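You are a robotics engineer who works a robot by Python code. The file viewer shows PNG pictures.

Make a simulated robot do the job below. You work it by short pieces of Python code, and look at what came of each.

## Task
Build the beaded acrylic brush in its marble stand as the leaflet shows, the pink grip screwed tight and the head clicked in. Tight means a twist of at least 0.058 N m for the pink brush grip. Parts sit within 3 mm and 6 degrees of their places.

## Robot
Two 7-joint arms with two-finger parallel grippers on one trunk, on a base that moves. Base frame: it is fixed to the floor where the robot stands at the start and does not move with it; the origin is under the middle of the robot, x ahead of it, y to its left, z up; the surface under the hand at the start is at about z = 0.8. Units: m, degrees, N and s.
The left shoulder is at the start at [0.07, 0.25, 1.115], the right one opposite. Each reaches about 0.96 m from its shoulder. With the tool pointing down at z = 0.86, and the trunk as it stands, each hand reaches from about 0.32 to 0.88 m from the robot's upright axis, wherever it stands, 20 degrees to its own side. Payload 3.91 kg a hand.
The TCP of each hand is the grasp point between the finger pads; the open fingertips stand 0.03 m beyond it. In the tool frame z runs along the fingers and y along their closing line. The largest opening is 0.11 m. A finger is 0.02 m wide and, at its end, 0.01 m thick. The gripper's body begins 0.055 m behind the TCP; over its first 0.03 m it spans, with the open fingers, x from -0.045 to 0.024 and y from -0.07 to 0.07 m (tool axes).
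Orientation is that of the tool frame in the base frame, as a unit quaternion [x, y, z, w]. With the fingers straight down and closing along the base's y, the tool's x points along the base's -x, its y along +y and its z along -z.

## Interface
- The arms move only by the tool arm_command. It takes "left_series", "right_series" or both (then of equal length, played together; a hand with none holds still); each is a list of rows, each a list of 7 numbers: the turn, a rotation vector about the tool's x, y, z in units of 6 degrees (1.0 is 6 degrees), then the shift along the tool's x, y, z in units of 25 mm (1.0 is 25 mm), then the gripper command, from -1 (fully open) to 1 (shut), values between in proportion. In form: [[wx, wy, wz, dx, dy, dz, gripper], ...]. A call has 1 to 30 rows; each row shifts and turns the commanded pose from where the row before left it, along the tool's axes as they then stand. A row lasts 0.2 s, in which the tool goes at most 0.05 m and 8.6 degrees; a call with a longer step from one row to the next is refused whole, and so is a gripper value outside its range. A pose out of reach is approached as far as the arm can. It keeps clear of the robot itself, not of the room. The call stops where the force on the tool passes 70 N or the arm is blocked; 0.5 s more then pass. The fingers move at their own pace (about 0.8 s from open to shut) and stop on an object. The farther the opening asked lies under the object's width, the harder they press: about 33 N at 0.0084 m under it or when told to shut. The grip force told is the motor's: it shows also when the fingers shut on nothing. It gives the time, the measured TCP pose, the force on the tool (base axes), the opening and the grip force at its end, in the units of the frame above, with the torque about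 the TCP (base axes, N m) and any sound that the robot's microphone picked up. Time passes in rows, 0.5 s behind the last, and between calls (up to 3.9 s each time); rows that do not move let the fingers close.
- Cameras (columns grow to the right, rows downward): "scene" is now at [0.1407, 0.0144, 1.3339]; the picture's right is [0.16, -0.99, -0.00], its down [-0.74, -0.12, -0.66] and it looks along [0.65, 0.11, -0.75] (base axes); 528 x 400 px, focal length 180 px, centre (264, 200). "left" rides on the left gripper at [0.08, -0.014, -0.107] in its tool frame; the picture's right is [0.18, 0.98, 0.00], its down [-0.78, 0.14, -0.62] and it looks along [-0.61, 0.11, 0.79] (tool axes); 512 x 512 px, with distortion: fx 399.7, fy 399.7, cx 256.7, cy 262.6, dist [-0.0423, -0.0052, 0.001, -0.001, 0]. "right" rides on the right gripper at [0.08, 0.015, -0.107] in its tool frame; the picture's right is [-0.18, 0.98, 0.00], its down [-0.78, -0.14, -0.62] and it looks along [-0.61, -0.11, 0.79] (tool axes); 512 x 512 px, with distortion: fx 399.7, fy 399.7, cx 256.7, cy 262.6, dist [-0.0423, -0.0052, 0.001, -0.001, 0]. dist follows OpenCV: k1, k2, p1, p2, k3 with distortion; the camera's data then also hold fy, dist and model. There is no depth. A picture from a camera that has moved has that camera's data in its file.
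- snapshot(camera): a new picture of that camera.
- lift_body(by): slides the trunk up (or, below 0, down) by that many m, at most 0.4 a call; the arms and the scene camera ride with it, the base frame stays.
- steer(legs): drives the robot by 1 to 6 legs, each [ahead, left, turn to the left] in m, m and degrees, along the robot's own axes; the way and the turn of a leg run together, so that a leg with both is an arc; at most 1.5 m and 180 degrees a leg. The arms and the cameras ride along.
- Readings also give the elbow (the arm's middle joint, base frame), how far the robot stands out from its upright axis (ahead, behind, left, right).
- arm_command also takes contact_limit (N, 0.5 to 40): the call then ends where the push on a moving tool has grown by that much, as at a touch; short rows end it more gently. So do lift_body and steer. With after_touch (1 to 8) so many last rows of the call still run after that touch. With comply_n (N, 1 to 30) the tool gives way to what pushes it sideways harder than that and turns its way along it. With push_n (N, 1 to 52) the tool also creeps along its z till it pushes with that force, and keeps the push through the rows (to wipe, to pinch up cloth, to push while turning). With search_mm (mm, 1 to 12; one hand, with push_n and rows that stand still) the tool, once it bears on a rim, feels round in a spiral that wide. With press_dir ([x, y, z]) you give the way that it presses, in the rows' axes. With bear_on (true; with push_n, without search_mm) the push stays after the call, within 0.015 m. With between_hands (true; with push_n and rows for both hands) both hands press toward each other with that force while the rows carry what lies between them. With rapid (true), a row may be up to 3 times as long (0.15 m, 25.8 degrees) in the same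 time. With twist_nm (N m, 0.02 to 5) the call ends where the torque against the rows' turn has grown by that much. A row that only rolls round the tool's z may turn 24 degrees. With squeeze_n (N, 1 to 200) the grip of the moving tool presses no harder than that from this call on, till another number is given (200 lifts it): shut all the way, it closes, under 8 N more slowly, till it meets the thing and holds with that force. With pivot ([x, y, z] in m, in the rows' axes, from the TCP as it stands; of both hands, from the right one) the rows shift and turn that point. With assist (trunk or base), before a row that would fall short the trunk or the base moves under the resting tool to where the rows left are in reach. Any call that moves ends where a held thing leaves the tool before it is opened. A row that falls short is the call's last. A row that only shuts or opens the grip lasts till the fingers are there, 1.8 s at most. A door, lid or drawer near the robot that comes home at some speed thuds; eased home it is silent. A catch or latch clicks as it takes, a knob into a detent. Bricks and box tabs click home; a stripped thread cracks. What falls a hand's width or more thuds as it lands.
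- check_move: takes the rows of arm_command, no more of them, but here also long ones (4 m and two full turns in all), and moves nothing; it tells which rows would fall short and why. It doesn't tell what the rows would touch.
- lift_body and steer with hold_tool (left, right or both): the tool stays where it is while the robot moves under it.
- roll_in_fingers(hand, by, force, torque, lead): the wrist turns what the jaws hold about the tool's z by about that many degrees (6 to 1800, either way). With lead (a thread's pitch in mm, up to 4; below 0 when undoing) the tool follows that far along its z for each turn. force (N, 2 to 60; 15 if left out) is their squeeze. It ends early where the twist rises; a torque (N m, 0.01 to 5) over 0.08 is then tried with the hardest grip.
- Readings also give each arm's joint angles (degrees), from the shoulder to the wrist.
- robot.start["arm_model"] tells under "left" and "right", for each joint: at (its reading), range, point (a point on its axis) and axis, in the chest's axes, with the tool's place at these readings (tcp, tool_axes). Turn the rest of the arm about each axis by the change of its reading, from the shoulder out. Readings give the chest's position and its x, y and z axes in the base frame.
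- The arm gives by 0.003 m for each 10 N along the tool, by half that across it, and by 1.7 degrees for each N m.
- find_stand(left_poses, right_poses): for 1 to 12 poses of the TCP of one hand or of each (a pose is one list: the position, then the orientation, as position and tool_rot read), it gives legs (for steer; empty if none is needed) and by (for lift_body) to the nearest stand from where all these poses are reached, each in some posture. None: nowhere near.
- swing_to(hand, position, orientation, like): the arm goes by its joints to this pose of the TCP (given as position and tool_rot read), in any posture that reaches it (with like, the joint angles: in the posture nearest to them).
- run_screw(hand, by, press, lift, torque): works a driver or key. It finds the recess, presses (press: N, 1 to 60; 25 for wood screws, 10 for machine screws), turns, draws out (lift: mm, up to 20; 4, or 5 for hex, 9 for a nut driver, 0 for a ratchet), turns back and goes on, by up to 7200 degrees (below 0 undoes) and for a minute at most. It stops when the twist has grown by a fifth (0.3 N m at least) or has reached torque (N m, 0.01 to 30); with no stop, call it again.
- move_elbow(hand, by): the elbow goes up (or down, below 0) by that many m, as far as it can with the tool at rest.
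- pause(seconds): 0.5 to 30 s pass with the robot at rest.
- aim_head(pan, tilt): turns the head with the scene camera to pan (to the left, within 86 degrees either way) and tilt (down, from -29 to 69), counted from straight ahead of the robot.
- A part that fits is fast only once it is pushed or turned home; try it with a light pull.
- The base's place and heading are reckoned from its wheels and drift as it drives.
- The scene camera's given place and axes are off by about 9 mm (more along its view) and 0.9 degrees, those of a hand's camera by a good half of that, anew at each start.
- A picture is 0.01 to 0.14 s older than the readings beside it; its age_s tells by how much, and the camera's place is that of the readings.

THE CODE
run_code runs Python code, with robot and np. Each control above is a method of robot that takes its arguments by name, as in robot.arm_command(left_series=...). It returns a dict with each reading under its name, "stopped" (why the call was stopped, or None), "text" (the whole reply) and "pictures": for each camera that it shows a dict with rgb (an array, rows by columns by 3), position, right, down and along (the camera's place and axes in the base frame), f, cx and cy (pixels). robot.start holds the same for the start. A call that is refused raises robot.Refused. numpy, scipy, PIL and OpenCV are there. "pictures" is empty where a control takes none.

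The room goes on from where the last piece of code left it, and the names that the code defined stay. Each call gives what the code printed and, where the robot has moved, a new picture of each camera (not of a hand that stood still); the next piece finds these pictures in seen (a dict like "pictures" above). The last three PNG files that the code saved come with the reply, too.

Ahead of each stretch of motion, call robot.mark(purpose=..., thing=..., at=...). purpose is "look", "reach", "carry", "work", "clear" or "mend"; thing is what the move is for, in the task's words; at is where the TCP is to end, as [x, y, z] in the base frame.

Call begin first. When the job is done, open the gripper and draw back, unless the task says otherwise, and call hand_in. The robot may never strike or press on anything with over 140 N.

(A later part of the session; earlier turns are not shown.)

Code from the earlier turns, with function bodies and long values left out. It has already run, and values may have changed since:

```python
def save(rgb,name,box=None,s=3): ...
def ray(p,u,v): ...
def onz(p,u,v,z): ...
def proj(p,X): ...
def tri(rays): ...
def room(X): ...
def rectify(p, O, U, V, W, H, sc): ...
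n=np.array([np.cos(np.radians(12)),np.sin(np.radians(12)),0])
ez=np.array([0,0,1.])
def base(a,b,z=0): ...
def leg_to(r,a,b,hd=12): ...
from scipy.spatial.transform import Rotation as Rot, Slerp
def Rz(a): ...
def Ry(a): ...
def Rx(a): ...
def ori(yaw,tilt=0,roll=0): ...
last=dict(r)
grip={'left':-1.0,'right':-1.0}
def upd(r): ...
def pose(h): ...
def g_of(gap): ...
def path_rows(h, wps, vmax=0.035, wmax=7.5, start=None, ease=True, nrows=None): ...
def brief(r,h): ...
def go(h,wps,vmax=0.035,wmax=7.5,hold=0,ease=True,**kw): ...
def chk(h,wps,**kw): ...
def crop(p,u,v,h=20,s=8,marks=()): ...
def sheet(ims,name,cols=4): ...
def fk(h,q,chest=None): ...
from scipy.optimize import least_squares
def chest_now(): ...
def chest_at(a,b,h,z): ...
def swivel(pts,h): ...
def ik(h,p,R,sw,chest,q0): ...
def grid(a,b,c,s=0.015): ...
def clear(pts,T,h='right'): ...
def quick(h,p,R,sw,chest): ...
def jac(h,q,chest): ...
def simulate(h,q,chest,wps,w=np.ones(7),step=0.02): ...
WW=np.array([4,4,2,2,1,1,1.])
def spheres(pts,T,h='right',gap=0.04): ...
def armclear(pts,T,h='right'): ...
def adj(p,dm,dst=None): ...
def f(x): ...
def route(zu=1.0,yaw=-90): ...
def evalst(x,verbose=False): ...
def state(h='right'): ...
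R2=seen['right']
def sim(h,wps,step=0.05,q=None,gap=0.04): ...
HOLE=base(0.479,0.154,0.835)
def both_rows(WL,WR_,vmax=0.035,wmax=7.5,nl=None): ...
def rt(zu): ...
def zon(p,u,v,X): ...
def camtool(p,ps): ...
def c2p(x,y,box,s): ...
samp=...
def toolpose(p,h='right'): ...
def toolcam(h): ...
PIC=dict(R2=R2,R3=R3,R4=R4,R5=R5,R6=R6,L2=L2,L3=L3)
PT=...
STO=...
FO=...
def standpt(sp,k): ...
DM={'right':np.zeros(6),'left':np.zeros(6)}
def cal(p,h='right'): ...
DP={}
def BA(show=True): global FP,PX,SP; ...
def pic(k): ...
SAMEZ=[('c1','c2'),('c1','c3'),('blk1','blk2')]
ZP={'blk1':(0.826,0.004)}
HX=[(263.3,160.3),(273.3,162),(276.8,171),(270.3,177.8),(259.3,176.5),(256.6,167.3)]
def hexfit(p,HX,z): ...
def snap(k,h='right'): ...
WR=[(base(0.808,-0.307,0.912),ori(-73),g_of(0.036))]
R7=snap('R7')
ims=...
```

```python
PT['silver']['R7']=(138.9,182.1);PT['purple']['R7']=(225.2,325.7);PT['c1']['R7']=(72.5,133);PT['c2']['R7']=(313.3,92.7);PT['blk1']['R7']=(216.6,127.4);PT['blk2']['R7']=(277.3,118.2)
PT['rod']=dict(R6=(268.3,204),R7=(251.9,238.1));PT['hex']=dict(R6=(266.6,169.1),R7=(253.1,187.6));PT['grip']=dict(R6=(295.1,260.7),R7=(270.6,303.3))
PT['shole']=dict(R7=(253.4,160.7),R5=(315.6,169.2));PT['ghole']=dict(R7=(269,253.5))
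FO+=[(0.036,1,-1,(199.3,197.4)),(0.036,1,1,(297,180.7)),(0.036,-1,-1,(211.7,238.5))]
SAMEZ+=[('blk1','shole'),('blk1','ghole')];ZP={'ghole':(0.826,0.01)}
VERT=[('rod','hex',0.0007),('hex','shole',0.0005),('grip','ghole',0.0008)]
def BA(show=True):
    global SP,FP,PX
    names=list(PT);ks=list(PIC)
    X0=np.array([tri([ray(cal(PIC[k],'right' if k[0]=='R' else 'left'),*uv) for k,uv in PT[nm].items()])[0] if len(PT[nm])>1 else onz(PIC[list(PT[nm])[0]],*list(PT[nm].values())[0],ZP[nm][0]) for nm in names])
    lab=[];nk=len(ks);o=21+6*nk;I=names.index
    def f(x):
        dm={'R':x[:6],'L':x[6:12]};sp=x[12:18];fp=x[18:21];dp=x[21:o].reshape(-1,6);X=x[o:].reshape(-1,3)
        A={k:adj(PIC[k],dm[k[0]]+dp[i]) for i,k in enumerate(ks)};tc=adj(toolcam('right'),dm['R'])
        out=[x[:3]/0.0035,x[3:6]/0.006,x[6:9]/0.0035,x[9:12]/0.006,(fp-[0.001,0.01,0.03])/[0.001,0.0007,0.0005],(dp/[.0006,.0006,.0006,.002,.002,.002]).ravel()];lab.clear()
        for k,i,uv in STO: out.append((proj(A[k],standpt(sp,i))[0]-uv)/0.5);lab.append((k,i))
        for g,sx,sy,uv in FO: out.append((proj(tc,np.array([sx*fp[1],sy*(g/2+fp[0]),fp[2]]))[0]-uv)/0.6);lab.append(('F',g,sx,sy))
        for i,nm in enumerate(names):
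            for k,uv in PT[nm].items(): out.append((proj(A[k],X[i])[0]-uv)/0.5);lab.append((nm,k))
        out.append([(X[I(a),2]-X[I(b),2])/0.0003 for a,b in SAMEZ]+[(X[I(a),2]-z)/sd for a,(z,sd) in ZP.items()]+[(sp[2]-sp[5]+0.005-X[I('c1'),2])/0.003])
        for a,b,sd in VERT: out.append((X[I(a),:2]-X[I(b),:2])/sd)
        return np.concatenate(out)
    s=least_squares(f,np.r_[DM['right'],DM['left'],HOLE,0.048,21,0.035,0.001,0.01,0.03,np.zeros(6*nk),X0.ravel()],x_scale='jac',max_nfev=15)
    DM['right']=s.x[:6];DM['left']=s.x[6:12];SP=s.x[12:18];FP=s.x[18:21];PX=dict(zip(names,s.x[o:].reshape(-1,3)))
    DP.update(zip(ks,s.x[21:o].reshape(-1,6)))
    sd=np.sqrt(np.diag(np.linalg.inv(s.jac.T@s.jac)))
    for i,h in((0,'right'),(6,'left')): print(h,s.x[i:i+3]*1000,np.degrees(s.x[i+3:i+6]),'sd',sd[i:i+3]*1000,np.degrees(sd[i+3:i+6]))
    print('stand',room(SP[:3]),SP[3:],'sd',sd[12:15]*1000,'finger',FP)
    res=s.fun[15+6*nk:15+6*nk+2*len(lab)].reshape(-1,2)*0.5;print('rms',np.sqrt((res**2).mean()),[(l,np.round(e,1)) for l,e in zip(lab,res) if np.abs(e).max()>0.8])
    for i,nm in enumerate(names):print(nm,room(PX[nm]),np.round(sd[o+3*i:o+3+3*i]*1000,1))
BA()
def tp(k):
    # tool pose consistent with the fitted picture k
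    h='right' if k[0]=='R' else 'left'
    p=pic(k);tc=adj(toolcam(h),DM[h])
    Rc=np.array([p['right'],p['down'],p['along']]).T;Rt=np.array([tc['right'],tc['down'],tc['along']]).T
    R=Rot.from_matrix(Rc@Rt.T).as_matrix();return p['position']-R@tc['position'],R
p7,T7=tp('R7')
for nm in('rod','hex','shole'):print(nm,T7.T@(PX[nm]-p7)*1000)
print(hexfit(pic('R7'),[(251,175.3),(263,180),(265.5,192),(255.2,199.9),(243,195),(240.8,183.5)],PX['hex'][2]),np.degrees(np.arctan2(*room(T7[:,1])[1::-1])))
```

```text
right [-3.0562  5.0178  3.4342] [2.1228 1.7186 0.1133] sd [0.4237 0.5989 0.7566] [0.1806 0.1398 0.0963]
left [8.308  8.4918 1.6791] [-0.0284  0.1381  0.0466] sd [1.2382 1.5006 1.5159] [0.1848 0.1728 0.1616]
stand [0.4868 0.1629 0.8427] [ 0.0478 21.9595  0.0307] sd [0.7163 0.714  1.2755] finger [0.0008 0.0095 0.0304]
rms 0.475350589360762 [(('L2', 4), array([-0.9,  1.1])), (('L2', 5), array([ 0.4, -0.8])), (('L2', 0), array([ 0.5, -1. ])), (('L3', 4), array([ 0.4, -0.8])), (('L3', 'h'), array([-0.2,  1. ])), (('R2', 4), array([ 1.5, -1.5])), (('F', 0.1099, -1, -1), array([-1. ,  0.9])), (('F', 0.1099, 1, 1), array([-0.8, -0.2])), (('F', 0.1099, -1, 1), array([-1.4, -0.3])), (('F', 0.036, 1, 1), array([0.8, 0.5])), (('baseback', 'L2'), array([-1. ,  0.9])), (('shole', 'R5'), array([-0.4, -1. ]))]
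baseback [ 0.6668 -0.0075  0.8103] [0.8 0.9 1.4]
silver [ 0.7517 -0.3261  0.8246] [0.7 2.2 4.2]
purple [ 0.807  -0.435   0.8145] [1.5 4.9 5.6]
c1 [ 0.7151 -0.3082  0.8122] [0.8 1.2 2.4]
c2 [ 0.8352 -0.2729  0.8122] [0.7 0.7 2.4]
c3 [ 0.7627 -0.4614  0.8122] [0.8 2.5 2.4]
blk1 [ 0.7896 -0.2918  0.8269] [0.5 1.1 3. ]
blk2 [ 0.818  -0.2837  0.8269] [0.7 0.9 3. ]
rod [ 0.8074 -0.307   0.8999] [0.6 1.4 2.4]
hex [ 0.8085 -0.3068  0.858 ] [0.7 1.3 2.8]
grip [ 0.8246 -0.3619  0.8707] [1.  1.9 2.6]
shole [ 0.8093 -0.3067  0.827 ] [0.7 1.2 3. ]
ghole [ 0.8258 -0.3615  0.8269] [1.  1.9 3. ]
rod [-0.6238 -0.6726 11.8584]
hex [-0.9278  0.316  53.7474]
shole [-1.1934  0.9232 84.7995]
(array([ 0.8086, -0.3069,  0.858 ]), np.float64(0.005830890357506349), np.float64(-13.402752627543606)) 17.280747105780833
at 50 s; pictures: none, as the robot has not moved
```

```python
def subfit(usePT,useSTO,useF,vert,freef=False,rot_sd=0.03):
    names=[k for k in usePT];ks=list(PIC);nk=len(ks);o=22+6*nk;I=names.index
    def f(x):
        dm={'R':x[:6],'L':x[6:12]};sp=x[12:18];fp=x[18:21];dp=x[22:o].reshape(-1,6);X=x[o:].reshape(-1,3)
        A={k:adj(PIC[k],dm[k[0]]+dp[i]) for i,k in enumerate(ks)};tc=adj(toolcam('right'),dm['R'])
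        for a in list(A.values())+[tc]: a['f']=a['fy']=399.7*(1+x[21])
        out=[x[:3]/0.01,x[3:6]/rot_sd,x[6:9]/0.01,x[9:12]/rot_sd,(fp-[0.001,0.01,0.03])/[0.001,0.0007,0.0005],(dp/[.0006,.0006,.0006,.002,.002,.002]).ravel(),[x[21]/(0.03 if freef else 1e-5)],(sp-SP)/[.05,.05,.05,.01,10,.01]]
        for k,i,uv in useSTO: out.append((proj(A[k],standpt(sp,i))[0]-uv)/0.5)
        for g,sx,sy,uv in useF: out.append((proj(tc,np.array([sx*fp[1],sy*(g/2+fp[0]),fp[2]]))[0]-uv)/0.6)
        for i,nm in enumerate(names):
            for k,uv in PT[nm].items(): out.append((proj(A[k],X[i])[0]-uv)/0.5)
        out.append([(X[I(a),2]-X[I(b),2])/0.0003 for a,b in SAMEZ if a in names and b in names])
        for a,b,sd in vert: out.append((X[I(a),:2]-X[I(b),:2])/sd)
        return np.concatenate(out)
    s=least_squares(f,np.r_[np.zeros(12),SP,0.001,0.01,0.03,0,np.zeros(6*nk),np.array([PX[k] for k in names]).ravel()],x_scale='jac',max_nfev=15)
    sd=np.sqrt(np.diag(np.linalg.pinv(s.jac.T@s.jac)))
    print('cost',round(2*s.cost,1),'dof',len(s.fun)-len(s.x),'f',round(s.x[21],4),round(sd[21],4))
    for i,h in((0,'right'),(6,'left')): print('  ',h,np.round(s.x[i:i+3]*1000,1),np.round(np.degrees(s.x[i+3:i+6]),2),'sd',np.round(sd[i:i+3]*1000,1),np.round(np.degrees(sd[i+3:i+6]),2))
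    print('   stand',room(s.x[12:15]),s.x[15:18],[(nm,np.round(s.x[o+3*I(nm)+2],4)) for nm in names if nm in('c1','blk1','hex','rod')])
bd=[k for k in PT if k!='baseback']
subfit(bd,[],[],[]);subfit(bd,[],[],VERT);subfit([],[],FO,[]);subfit([],[s for s in STO if s[0]=='R3'],[],[]);subfit([],[s for s in STO if s[0][0]=='L'],[],[]);subfit(list(PT),STO,FO,VERT,True)
```

```text
cost 17.1 dof 27 f 0.0 0.0
   right [0.1 2.1 1.5] [-0.32  0.24  0.62] sd [6.1 8.  8.8] [0.88 1.04 1.27]
   left [-0.  0.  0.] [-0.  0. -0.] sd [10. 10. 10.] [1.72 1.72 1.72]
   stand [0.4868 0.1629 0.8427] [ 0.0478 21.9595  0.0307] [('c1', np.float64(0.8105)), ('blk1', np.float64(0.8278)), ('rod', np.float64(0.8973)), ('hex', np.float64(0.8594))]
cost 18.0 dof 33 f 0.0 0.0
   right [1.6 0.6 0.3] [-0.37 -0.09  0.36] sd [5.4 7.6 8.5] [0.8  0.94 1.17]
   left [-0. -0.  0.] [-0.  0. -0.] sd [10. 10. 10.] [1.72 1.72 1.72]
   stand [0.4868 0.1629 0.8427] [ 0.0478 21.9595  0.0307] [('c1', np.float64(0.8118)), ('blk1', np.float64(0.8296)), ('rod', np.float64(0.8979)), ('hex', np.float64(0.8581))]
cost 3.6 dof 20 f 0.0 0.0
   right [2.1 0.4 3.1] [ 0.38 -0.06 -0.16] sd [1.3 2.8 0.9] [1.04 0.45 0.17]
   left [ 0. -0.  0.] [0. 0. 0.] sd [10. 10. 10.] [1.72 1.72 1.72]
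   stand [0.4868 0.1629 0.8427] [ 0.0478 21.9595  0.0307] []
cost 2.2 dof 12 f 0.0 0.0
   right [0.1 0.  0. ] [0.75 0.93 0.7 ] sd [9.8 9.8 9.9] [1.09 1.39 1.53]
   left [-0. -0. -0.] [-0.  0.  0.] sd [10. 10. 10.] [1.72 1.72 1.72]
   stand [0.4838 0.1642 0.8427] [ 0.0478 21.2355  0.0307] []
cost 17.2 dof 28 f -0.0 0.0
   right [0. 0. 0.] [0. 0. 0.] sd [10. 10. 10.] [1.72 1.72 1.72]
   left [ 3.  -2.7 -1.8] [ 0.74 -1.63  0.59] sd [8.3 7.  9.2] [0.28 0.85 0.25]
   stand [0.4742 0.1532 0.83  ] [ 0.0482 19.8424  0.0307] []
cost 238.9 dof 100 f -0.0271 0.0093
   right [-3.6  5.8  8.3] [2.48 1.96 0.21] sd [0.5 0.8 1.7] [0.25 0.16 0.1 ]
   left [9.  8.1 5.8] [-0.57  0.43  0.09] sd [1.4 1.8 2.4] [0.32 0.22 0.19]
   stand [0.4866 0.1654 0.8446] [ 0.0478 22.0476  0.0305] [('c1', np.float64(0.8018)), ('blk1', np.float64(0.819)), ('rod', np.float64(0.8962)), ('hex', np.float64(0.8523))]
at 50 s; pictures: none, as the robot has not moved
```

```python
STO=STO[:-1]
BA()
p7,T7=tp('R7')
for nm in('rod','hex','shole'):print(nm,T7.T@(PX[nm]-p7)*1000)
print(room(p7),room(T7[:,2]))
crop(R2,400,255,40,8,[tuple(proj(pic('R2'),standpt(SP,k))[0]) for k in(0,1,2,3,4,5,13,14,15)]).save('a.png')
```

```text
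right [ 1.8025 -0.5776  3.2309] [ 0.0507  0.0465 -0.0911] sd [0.5752 0.7573 0.753 ] [0.2506 0.1957 0.0976]
left [ 3.7243  2.2306 -8.3479] [ 0.2472 -0.3613  0.2449] sd [1.3769 1.6372 1.6875] [0.1906 0.1778 0.1631]
stand [0.4769 0.159  0.8341] [ 0.049  21.2762  0.0312] sd [0.9274 0.9693 1.4547] finger [0.0007 0.0096 0.0301]
rms 0.31131127507567846 [(('L2', 4), array([-0.6,  1. ])), (('L2', 0), array([ 0.3, -0.8])), (('L3', 'h'), array([-0.2,  1. ])), (('shole', 'R5'), array([-0.1, -1.1]))]
baseback [ 0.6567 -0.0156  0.8016] [1.  1.2 1.5]
silver [ 0.7484 -0.3302  0.8241] [0.8 2.5 4.3]
purple [ 0.8023 -0.4367  0.8213] [1.4 4.8 5.1]
c1 [ 0.71   -0.3136  0.8081] [0.9 1.4 2.5]
c2 [ 0.8331 -0.2782  0.8081] [0.8 0.9 2.5]
c3 [ 0.756  -0.4752  0.8081] [0.9 3.  2.5]
blk1 [ 0.7873 -0.2957  0.8254] [0.6 1.3 3. ]
blk2 [ 0.8158 -0.2877  0.8254] [0.7 1.1 3. ]
rod [ 0.8069 -0.3111  0.8946] [0.6 1.5 2.4]
hex [ 0.8069 -0.311   0.8544] [0.6 1.4 2.8]
grip [ 0.8228 -0.3674  0.8683] [1.  2.2 2.6]
shole [ 0.807  -0.311   0.8255] [0.7 1.4 3. ]
ghole [ 0.8231 -0.3674  0.8255] [1.  2.1 3. ]
rod [-3.5859 -0.6434 16.8761]
hex [-3.6623 -0.6396 57.142 ]
shole [-3.7602 -0.6679 86.0539]
[ 0.8064 -0.3075  0.9115] [ 0.0004  0.004  -1.    ]
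at 50 s; pictures: a.png
```

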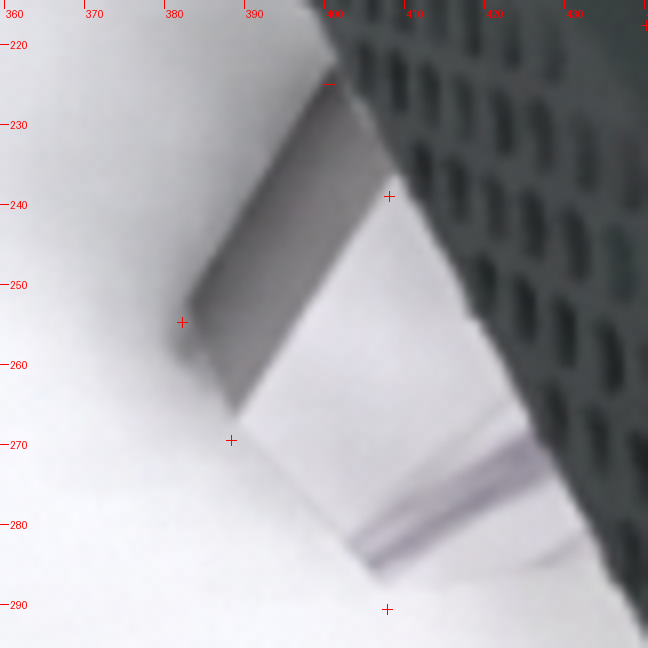

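```python
STO+=[('R2',5,(389,267.3)),('R2',15,(383,253))]
BA()
def rel(h,dp,dR=None,g=None):
    # target relative to the present reading; dp in base axes, dR a base-frame rotation
    p,R=pose(h);return (p+dp,(R if dR is None else dR@R),g)
def to(k,pt,Rt=None,g=None):
    # waypoint that takes the tool from its fitted pose in picture k to pt,Rt
    h='right' if k[0]=='R' else 'left';p,R=tp(k)
    return rel(h,pt-p,None if Rt is None else Rt@R.T,g)
tgt=PX['hex']+ez*(0.03-0.014)
WR=[to('R7',tgt,ori(-73.2),g_of(0.028))]
print(room(tgt))
r=go('right',WR,vmax=0.015);state('right')
R8=snap('R8')
crop(R8,255,230,110,5).save('a.png')
```

```text
right [ 2.0014 -1.0213  3.2447] [-0.1134 -0.0223 -0.0955] sd [0.4058 0.5716 0.7525] [0.1699 0.1353 0.0948]
left [ 3.3116  1.6606 -8.9361] [ 0.2462 -0.3898  0.2489] sd [1.2739 1.5324 1.5811] [0.1847 0.1749 0.1618]
stand [0.4763 0.1586 0.8334] [ 0.0491 21.2459  0.0312] sd [0.7514 0.7239 1.3021] finger [0.0007 0.0096 0.03  ]
rms 0.30975933195436345 [(('L2', 4), array([-0.6,  1. ])), (('L2', 0), array([ 0.3, -0.8])), (('L3', 'h'), array([-0.2,  1. ])), (('shole', 'R5'), array([-0.1, -1.1]))]
baseback [ 0.6562 -0.0163  0.801 ] [0.8 0.9 1.4]
silver [ 0.7482 -0.3306  0.824 ] [0.7 2.4 4.3]
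purple [ 0.8021 -0.4369  0.8217] [1.3 4.8 5. ]
c1 [ 0.7097 -0.3141  0.8077] [0.9 1.3 2.4]
c2 [ 0.833  -0.2786  0.8077] [0.7 0.8 2.5]
c3 [ 0.7556 -0.4763  0.8077] [0.8 2.7 2.5]
blk1 [ 0.7872 -0.296   0.8254] [0.5 1.2 3. ]
blk2 [ 0.8157 -0.2881  0.8253] [0.7 1.1 3. ]
rod [ 0.8069 -0.3114  0.8943] [0.6 1.5 2.4]
hex [ 0.8069 -0.3113  0.8541] [0.6 1.4 2.8]
grip [ 0.8228 -0.3679  0.8681] [0.9 2.1 2.6]
shole [ 0.8068 -0.3113  0.8254] [0.7 1.4 3. ]
ghole [ 0.8229 -0.3679  0.8254] [1.  2.1 3. ]
[ 0.8069 -0.3113  0.8701]
right stopped: None | room [ 0.8096 -0.3114  0.8683] | zaxis [ 0.0016 -0.0042 -1.    ] yaxis [0.9572 0.2894 0.0003] | F [-0.1, 0.2, -0.5] M [0.01, -0.01, -0.02] gap 0.0277 gf 0.0 
  joints [73.2, 73.0, -100.5, 89.9, -95.5, 63.5, -39.6] elbow [ 0.6586 -0.6094  1.229 ]
   right joints allow a turn about the tool's z of [210.0, -130.0]
right swivel 16.8 elbow [ 0.6602 -0.6105  1.2273] {'leaf': 0.09, 'shelf': 0.093, 'wall': 0.02, 'brk': 0.162, 'lamp': 0.143}
at 52 s; pictures: scene, right, a.png
```

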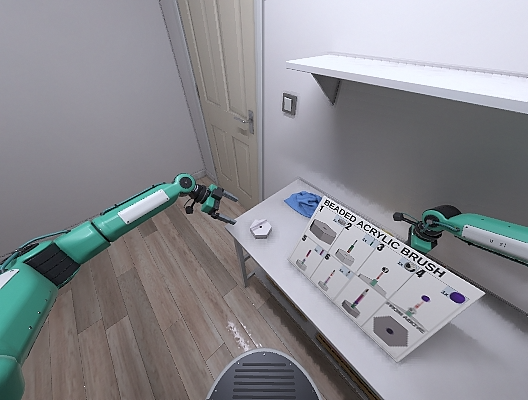

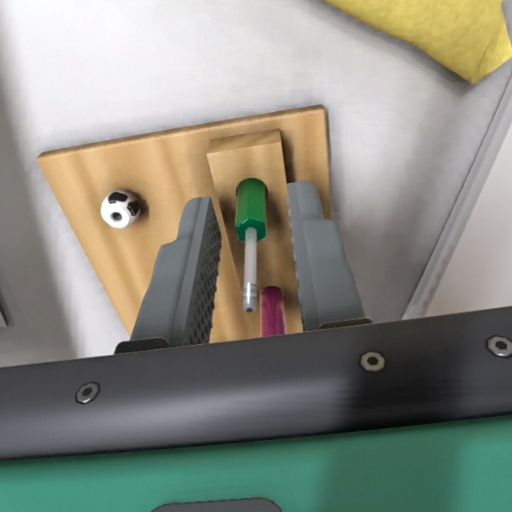

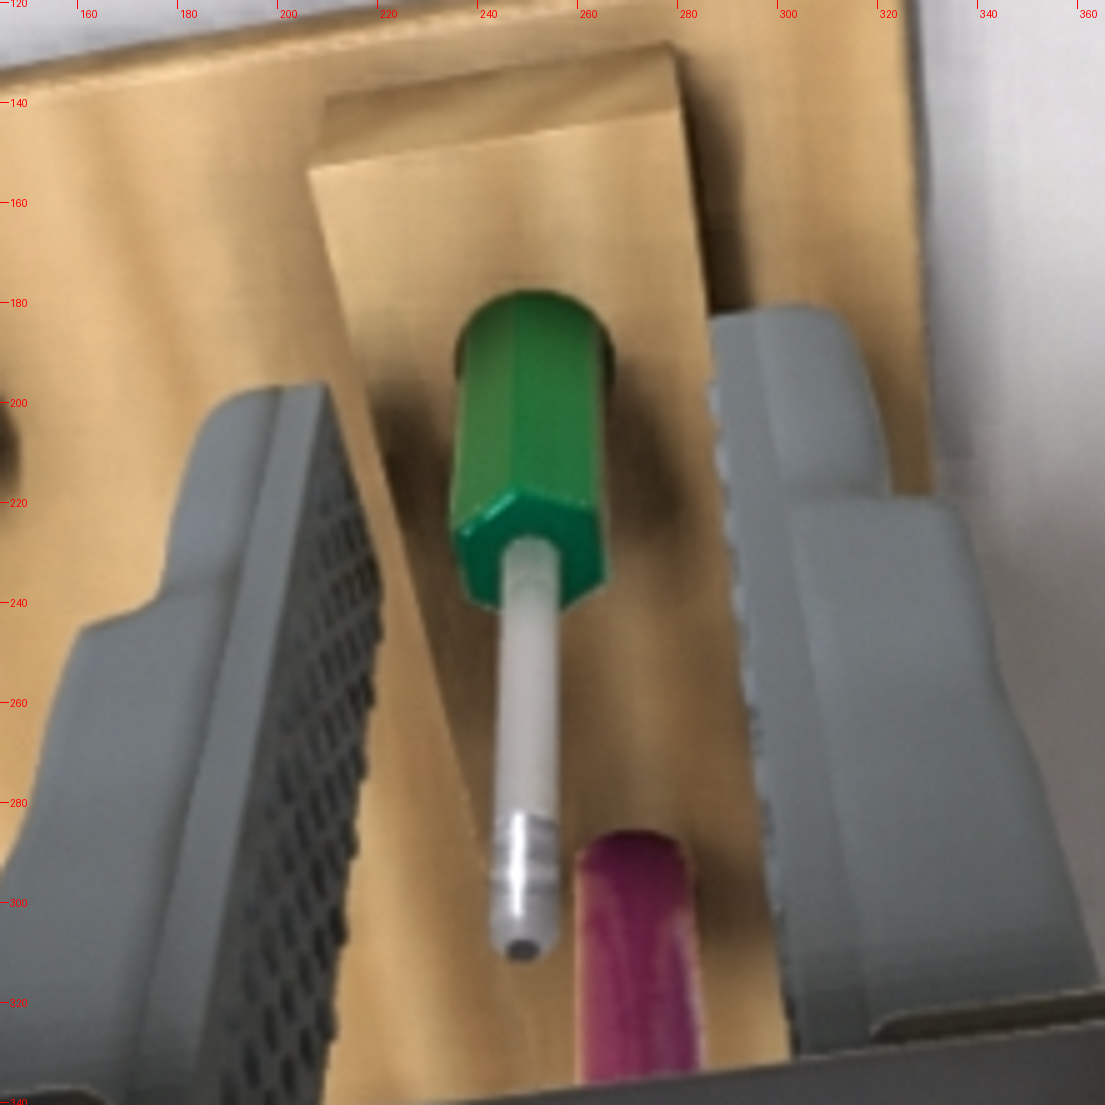

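```python
PT['rod']['R8']=(248.9,309.6);PT['hex']['R8']=(250.6,231.0);PT['shole']['R8']=(251.4,191.3);PT['blk1']['R8']=(206.1,153.4);PT['blk2']['R8']=(280.6,141.3)
PT['silver']['R8']=(116.3,216.3);PT['c1']['R8']=(36.5,157);PT['c2']['R8']=(324.6,108.5)
FO+=[(0.0277,1,-1,(209.5,195.6)),(0.0277,1,1,(286.3,182.4))]
sheet([crop(R8,*PT[k]['R8'],12,10,[PT[k]['R8']]) for k in('rod','hex','shole','blk1','blk2','silver','c1','c2')],'a.png',4)
BA()
p8,T8=tp('R8')
for nm in('rod','hex','shole'):print(nm,T8.T@(PX[nm]-p8)*1000)
print(room(p8),room(T8[:,2]),room(toolpose(R8)[0]))
```

```text
right [ 2.0126 -0.7219  2.9603] [-0.0309 -0.0297 -0.0908] sd [0.3825 0.5481 0.6923] [0.1599 0.1292 0.093 ]
left [ 3.4067  1.4087 -9.5563] [ 0.2266 -0.3747  0.2544] sd [1.2706 1.5104 1.5528] [0.1845 0.1743 0.1617]
stand [0.4762 0.1589 0.8331] [ 0.0492 21.2479  0.0313] sd [0.7433 0.7133 1.2591] finger [0.0008 0.0097 0.03  ]
rms 0.31325150028054705 [(('L2', 4), array([-0.6,  1. ])), (('L2', 5), array([ 0.4, -0.8])), (('L2', 0), array([ 0.3, -0.8])), (('L3', 'h'), array([-0.2,  1. ])), (('shole', 'R5'), array([-0.3, -1.3]))]
baseback [ 0.6562 -0.0161  0.8008] [0.8 0.9 1.4]
silver [ 0.7479 -0.3313  0.8217] [0.6 1.4 2.4]
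purple [ 0.8022 -0.4381  0.8197] [1.2 4.6 4.9]
c1 [ 0.7091 -0.3143  0.8056] [0.7 1.  1.9]
c2 [ 0.8335 -0.2787  0.8056] [0.6 0.7 1.9]
c3 [ 0.7554 -0.4777  0.8056] [0.7 2.1 1.9]
blk1 [ 0.7872 -0.2965  0.8231] [0.4 0.9 2.1]
blk2 [ 0.816  -0.2883  0.8231] [0.5 0.8 2.1]
rod [ 0.8071 -0.3117  0.8932] [0.5 1.  1.4]
hex [ 0.807  -0.3115  0.853 ] [0.5 1.  1.8]
grip [ 0.8231 -0.3688  0.8664] [0.7 1.6 2. ]
shole [ 0.807  -0.3116  0.8231] [0.5 1.  2.1]
ghole [ 0.8233 -0.3689  0.8231] [0.8 1.5 2.1]
rod [ -0.5979  -0.5689 -23.5327]
hex [-0.2758 -0.4828 16.6793]
shole [-0.2016 -0.4773 46.5683]
[ 0.8074 -0.3111  0.8697] [-0.001  -0.0038 -1.    ] [ 0.8077 -0.3105  0.869 ]
at 52 s; pictures: a.png
```

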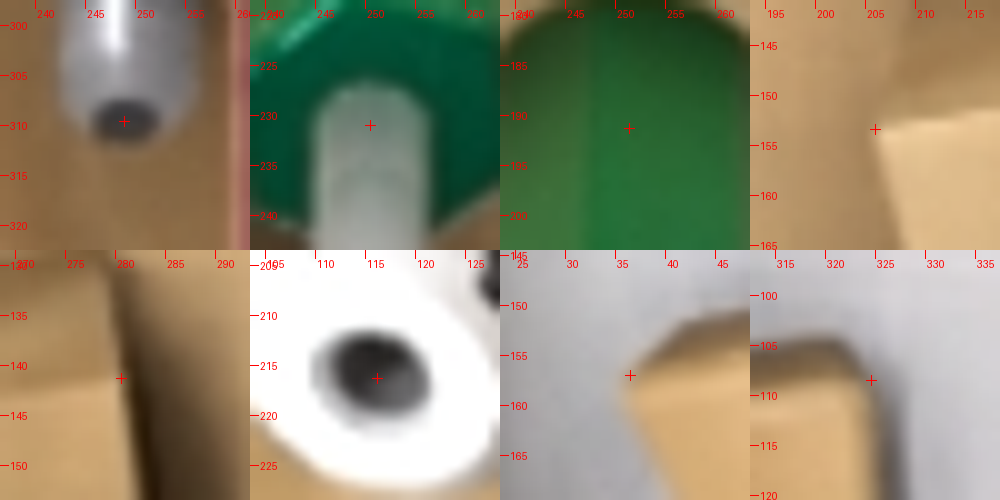

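```python
def rows_tool(h,rows,**kw):
    r=upd(robot.arm_command(**{h+'_series':[[float(v) for v in x] for x in rows]},**kw));grip[h]=rows[-1][6];brief(r,h);return r
r=rows_tool('right',[[0,0,0,-0.3/25,-0.5/25,0,g_of(0.018)],[0,0,0,0,0,0,1]],squeeze_n=20)
R9=snap('R9')
print(r['text'].split('head pan')[-1])
if 0.006<last['right_finger_gap']<0.012:
    robot.mark(purpose="carry",thing="green stem",at=list(SP[:3]+ez*0.04))
    r=go('right',[rel('right',ez*0.04)],vmax=0.012,contact_limit=8)
    R10=snap('R10')
    sheet([crop(R9,255,230,110,3),crop(R10,255,230,110,3)],'a.png')
```

```text
right stopped: None | room [ 0.8065 -0.3114  0.8708] | zaxis [ 0.0071 -0.0011 -1.    ] yaxis [0.9567 0.291  0.0065] | F [0.7, -0.6, 0.9] M [-0.02, 0.01, -0.04] gap 0.0103 gf 18.9 
  joints [73.2, 73.2, -100.4, 90.4, -96.0, 63.4, -39.1] elbow [ 0.6575 -0.6094  1.2274]
   right joints allow a turn about the tool's z of [210.0, -130.0]
, tilt: [0.1, 45.0]
right stopped: None | room [ 0.808  -0.3109  0.9089] | zaxis [ 0.0043 -0.0012 -1.    ] yaxis [0.9567 0.291  0.0038] | F [0.0, 0.0, 1.0] M [0.03, -0.01, -0.02] gap 0.0103 gf 18.8 
  joints [76.0, 75.4, -98.2, 93.2, -95.4, 68.3, -39.1] elbow [ 0.6534 -0.6224  1.2396]
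   right joints allow a turn about the tool's z of [210.0, -130.0]
at 55 s; pictures: scene, right, a.png
```

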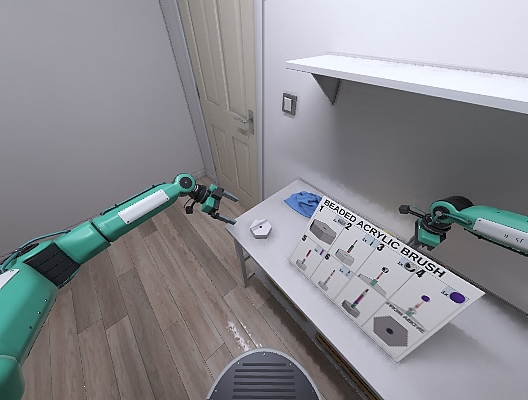

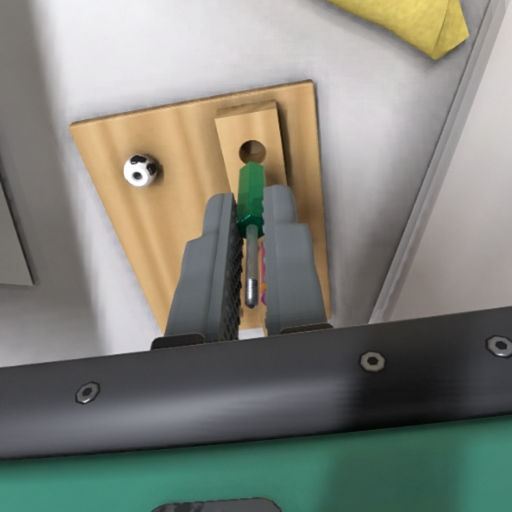

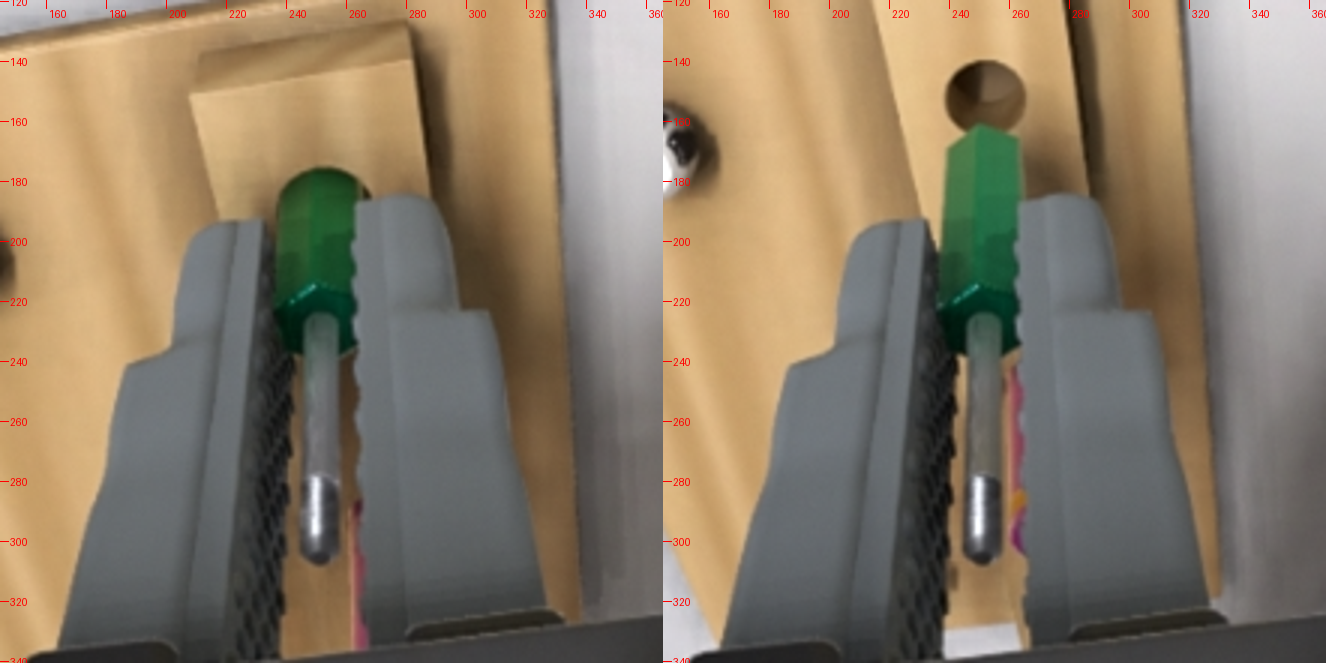

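```python
def back_route(z=0.98):
    return [(base(0.765,-0.2,z),ori(-88)),(base(0.757,-0.03,z),ori(-92)),(base(0.73,0.07,z),ori(-95)),(base(0.66,0.12,z+0.005),ori(-97))]
WR=[(base(0.795,-0.295,0.955),ori(-78))]+back_route()+[(SP[:3]+0.03*n+ez*0.125,ori(-98.75)),(SP[:3]+ez*0.1,ori(-98.75)),(SP[:3]+ez*0.078,ori(-98.75))]
o=simulate('right',last['right_joint angles'],chest_now(),WR+[(SP[:3]+ez*0.038,ori(-98.75))],WW,0.04)
print([round(armclear(*fk('right',x[0],chest_now()))*1000) for x in o])
chk('right',WR)
robot.mark(purpose="carry",thing="green stem",at=list(SP[:3]+ez*0.04))
r=go('right',WR,vmax=0.035);state('right')
R11=snap('R11');L4=snap('L4','left')
crop(R11,255,190,60,8).save('a.png');crop(L4,255,120,90,6).save('b.png')
```

```text
[80, 77, 79, 80, 81, 83, 87, 89, 92, 94, 97, 96, 94, 88, 81, 75, 68, 64, 64, 67, 73, 65, 57, 45]
every row is in reach
right stopped: stopped in row 13 (right hand): the held thing left the tool; the commanded pose is now the measured one | room [ 0.7466 -0.0009  0.9813] | zaxis [-0.006  -0.0021 -1.    ] yaxis [ 0.9984 -0.0565 -0.0059] | F [-0.3, -0.8, -0.5] M [0.01, 0.02, 0.0] gap 0.0 gf 18.5 
  joints [83.5, 37.7, -93.8, 71.7, -92.3, 81.1, -3.9] elbow [ 0.6785 -0.3644  1.2333]
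   right joints allow a turn about the tool's z of [170.0, -160.0]
   heard thud
   stopped in row 13 (right hand) the held thing left the tool; the commanded pose is now the measured one
right swivel 3.4 elbow [ 0.6803 -0.3652  1.2316] {'leaf': 0.052, 'shelf': 0.086, 'wall': 0.083, 'brk': 0.172, 'lamp': 0.371}
at 58 s; pictures: scene, right, a.png, b.png
```

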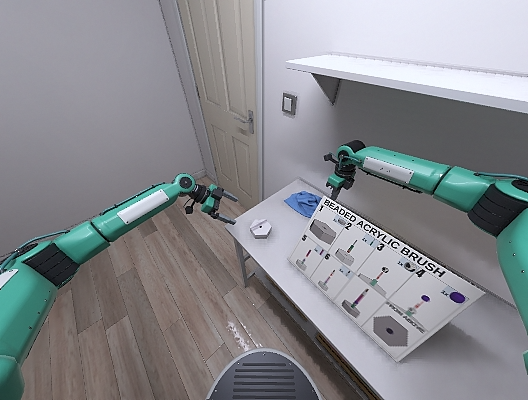

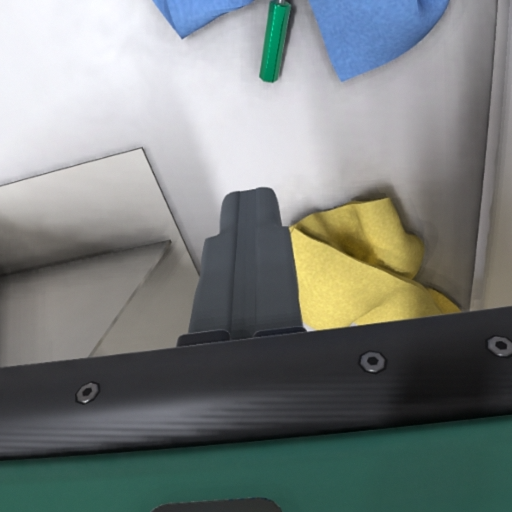

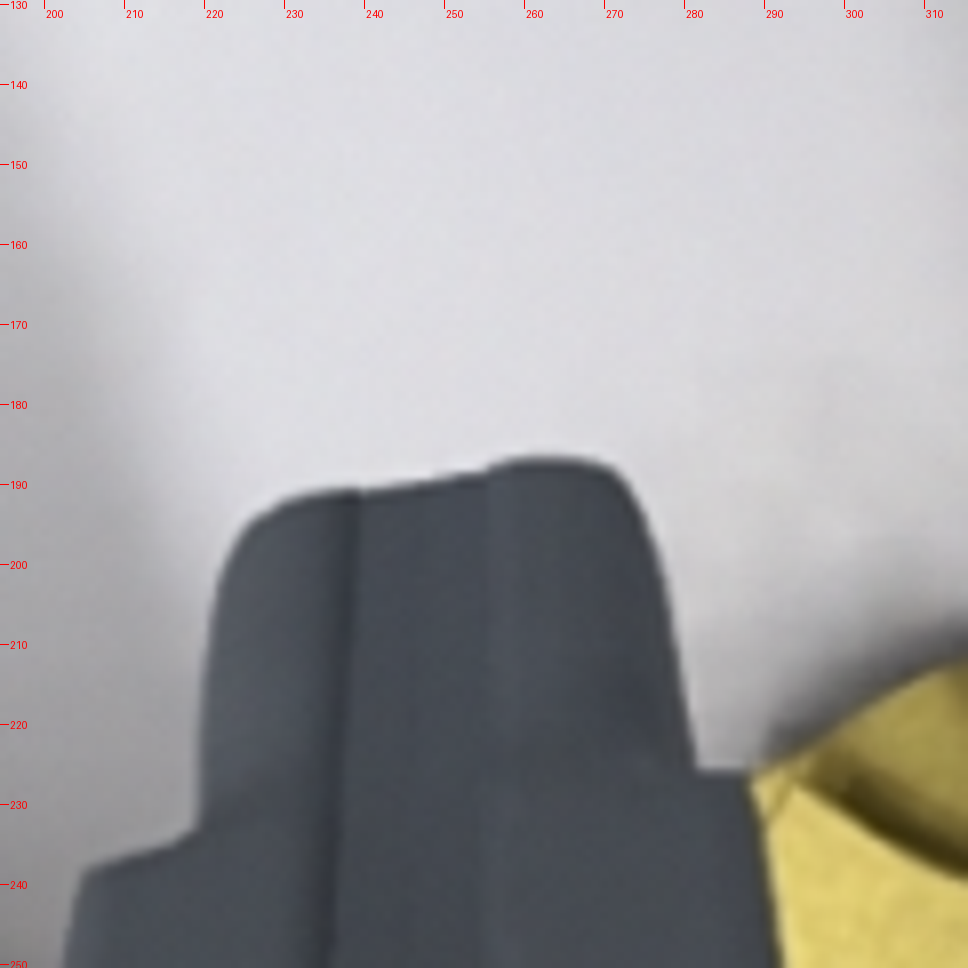

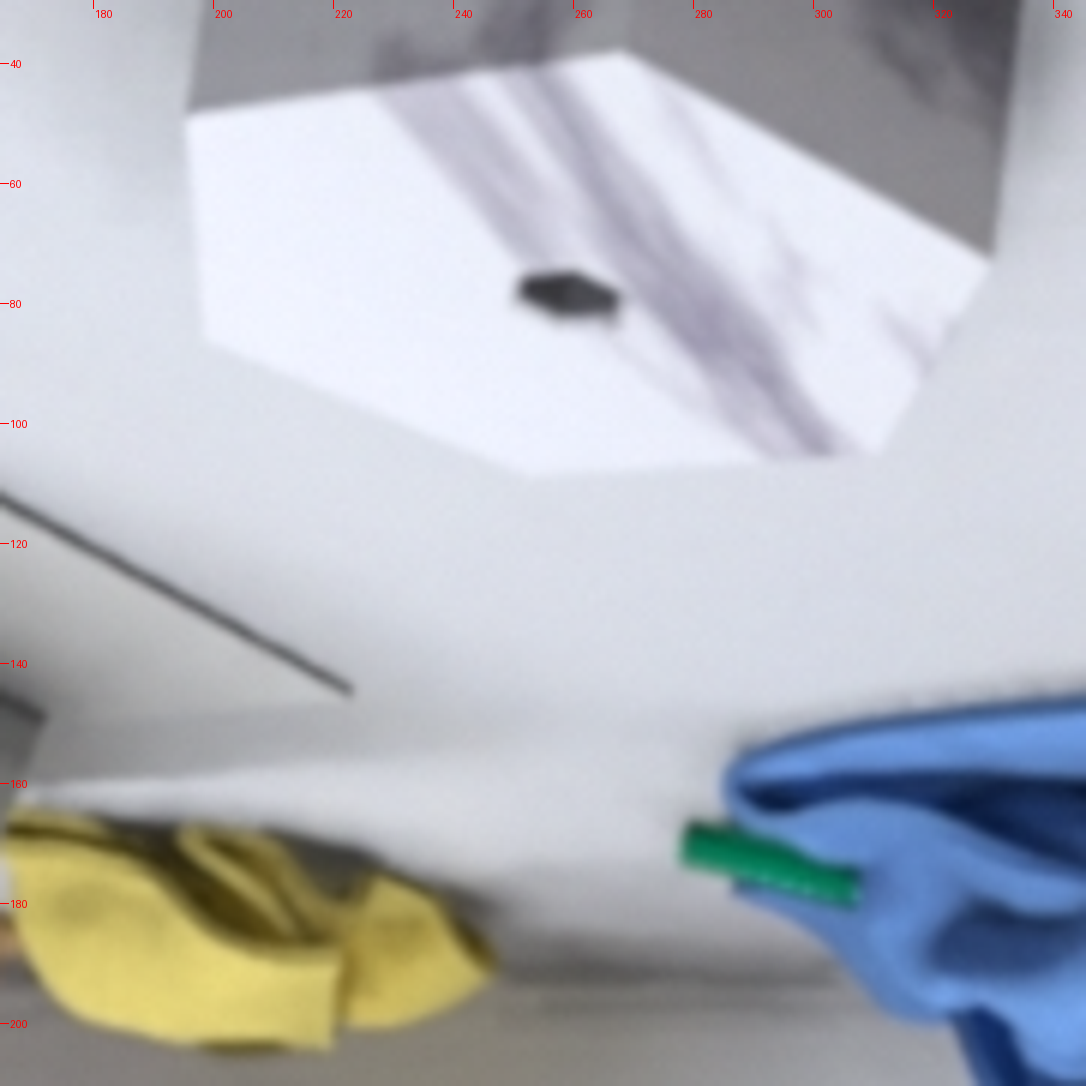

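```python
print(r['text'])
c=cal(R11);cl=cal(L4,'left')
print(tri([ray(c,268,80),ray(cl,278.5,170)]),room(tri([ray(c,268,80),ray(cl,278.5,170)])[0]))
print(room(onz(c,268,80,0.806)),room(onz(c,280.5,2,0.806)))
save(R11['rgb'],'a.png',(140,0,460,110),5)
save(L4['rgb'][::-1,::-1],'b.png',(60,280,280,380),7)
save(seen['scene']['rgb'],'c.png',(270,175,340,230),14)
```

```text
clock: 58.1
left_position: [0.3232, 0.308, 0.9626]
left_tool_rot: [0.213, 0.881, -0.097, 0.411]
left_wrist_force: [-0.4, 0.2, 0.4]
left_moment: [0.02, -0.01, -0.01]
left_finger_gap: 0.1101
left_grip_force: 0.0
left_joint angles: [55.2, 40.9, -63.6, 84.5, 106.9, -59.7, -62.3]
left_elbow: [-0.1425, 0.2118, 1.1018]
right_position: [0.7305, 0.1544, 0.9813]
right_tool_rot: [0.651, 0.759, -0.003, -0.001]
right_wrist_force: [-0.3, -0.8, -0.5]
right_moment: [0.01, 0.02, 0.0]
right_finger_gap: 0.0
right_grip_force: 18.5
right_joint angles: [83.5, 37.7, -93.8, 71.7, -92.3, 81.1, -3.9]
right_elbow: [0.7394, -0.2154, 1.2333]
right joints allow a turn about the tool's z of: [170.0, -160.0]
trunk travel left (down, up): [-0.706, 0.234]
robot x, y, heading: [0.1266, -0.3258, 60.6]
stands out: [0.811, 0.29, 0.582, 0.555]
chest position: [0.1311, -0.3214, 1.2706]
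chest axes: [[0.4923, 0.8704, -0.0032], [-0.8704, 0.4923, 0.0017], [0.0031, 0.002, 1.0]]
head pan, tilt: [0.1, 45.0]
heard: thud
stopped in row 13 (right hand): the held thing left the tool; the commanded pose is now the measured one
(array([0.7386, 0.1669, 0.8025]), [np.float64(9.655937501409964e-05), np.float64(9.655937501407747e-05)]) [0.7572 0.0097 0.8025]
[0.7573 0.0107 0.806 ] [0.7742 0.0524 0.806 ]
at 58 s; pictures: a.png, b.png, c.png
```

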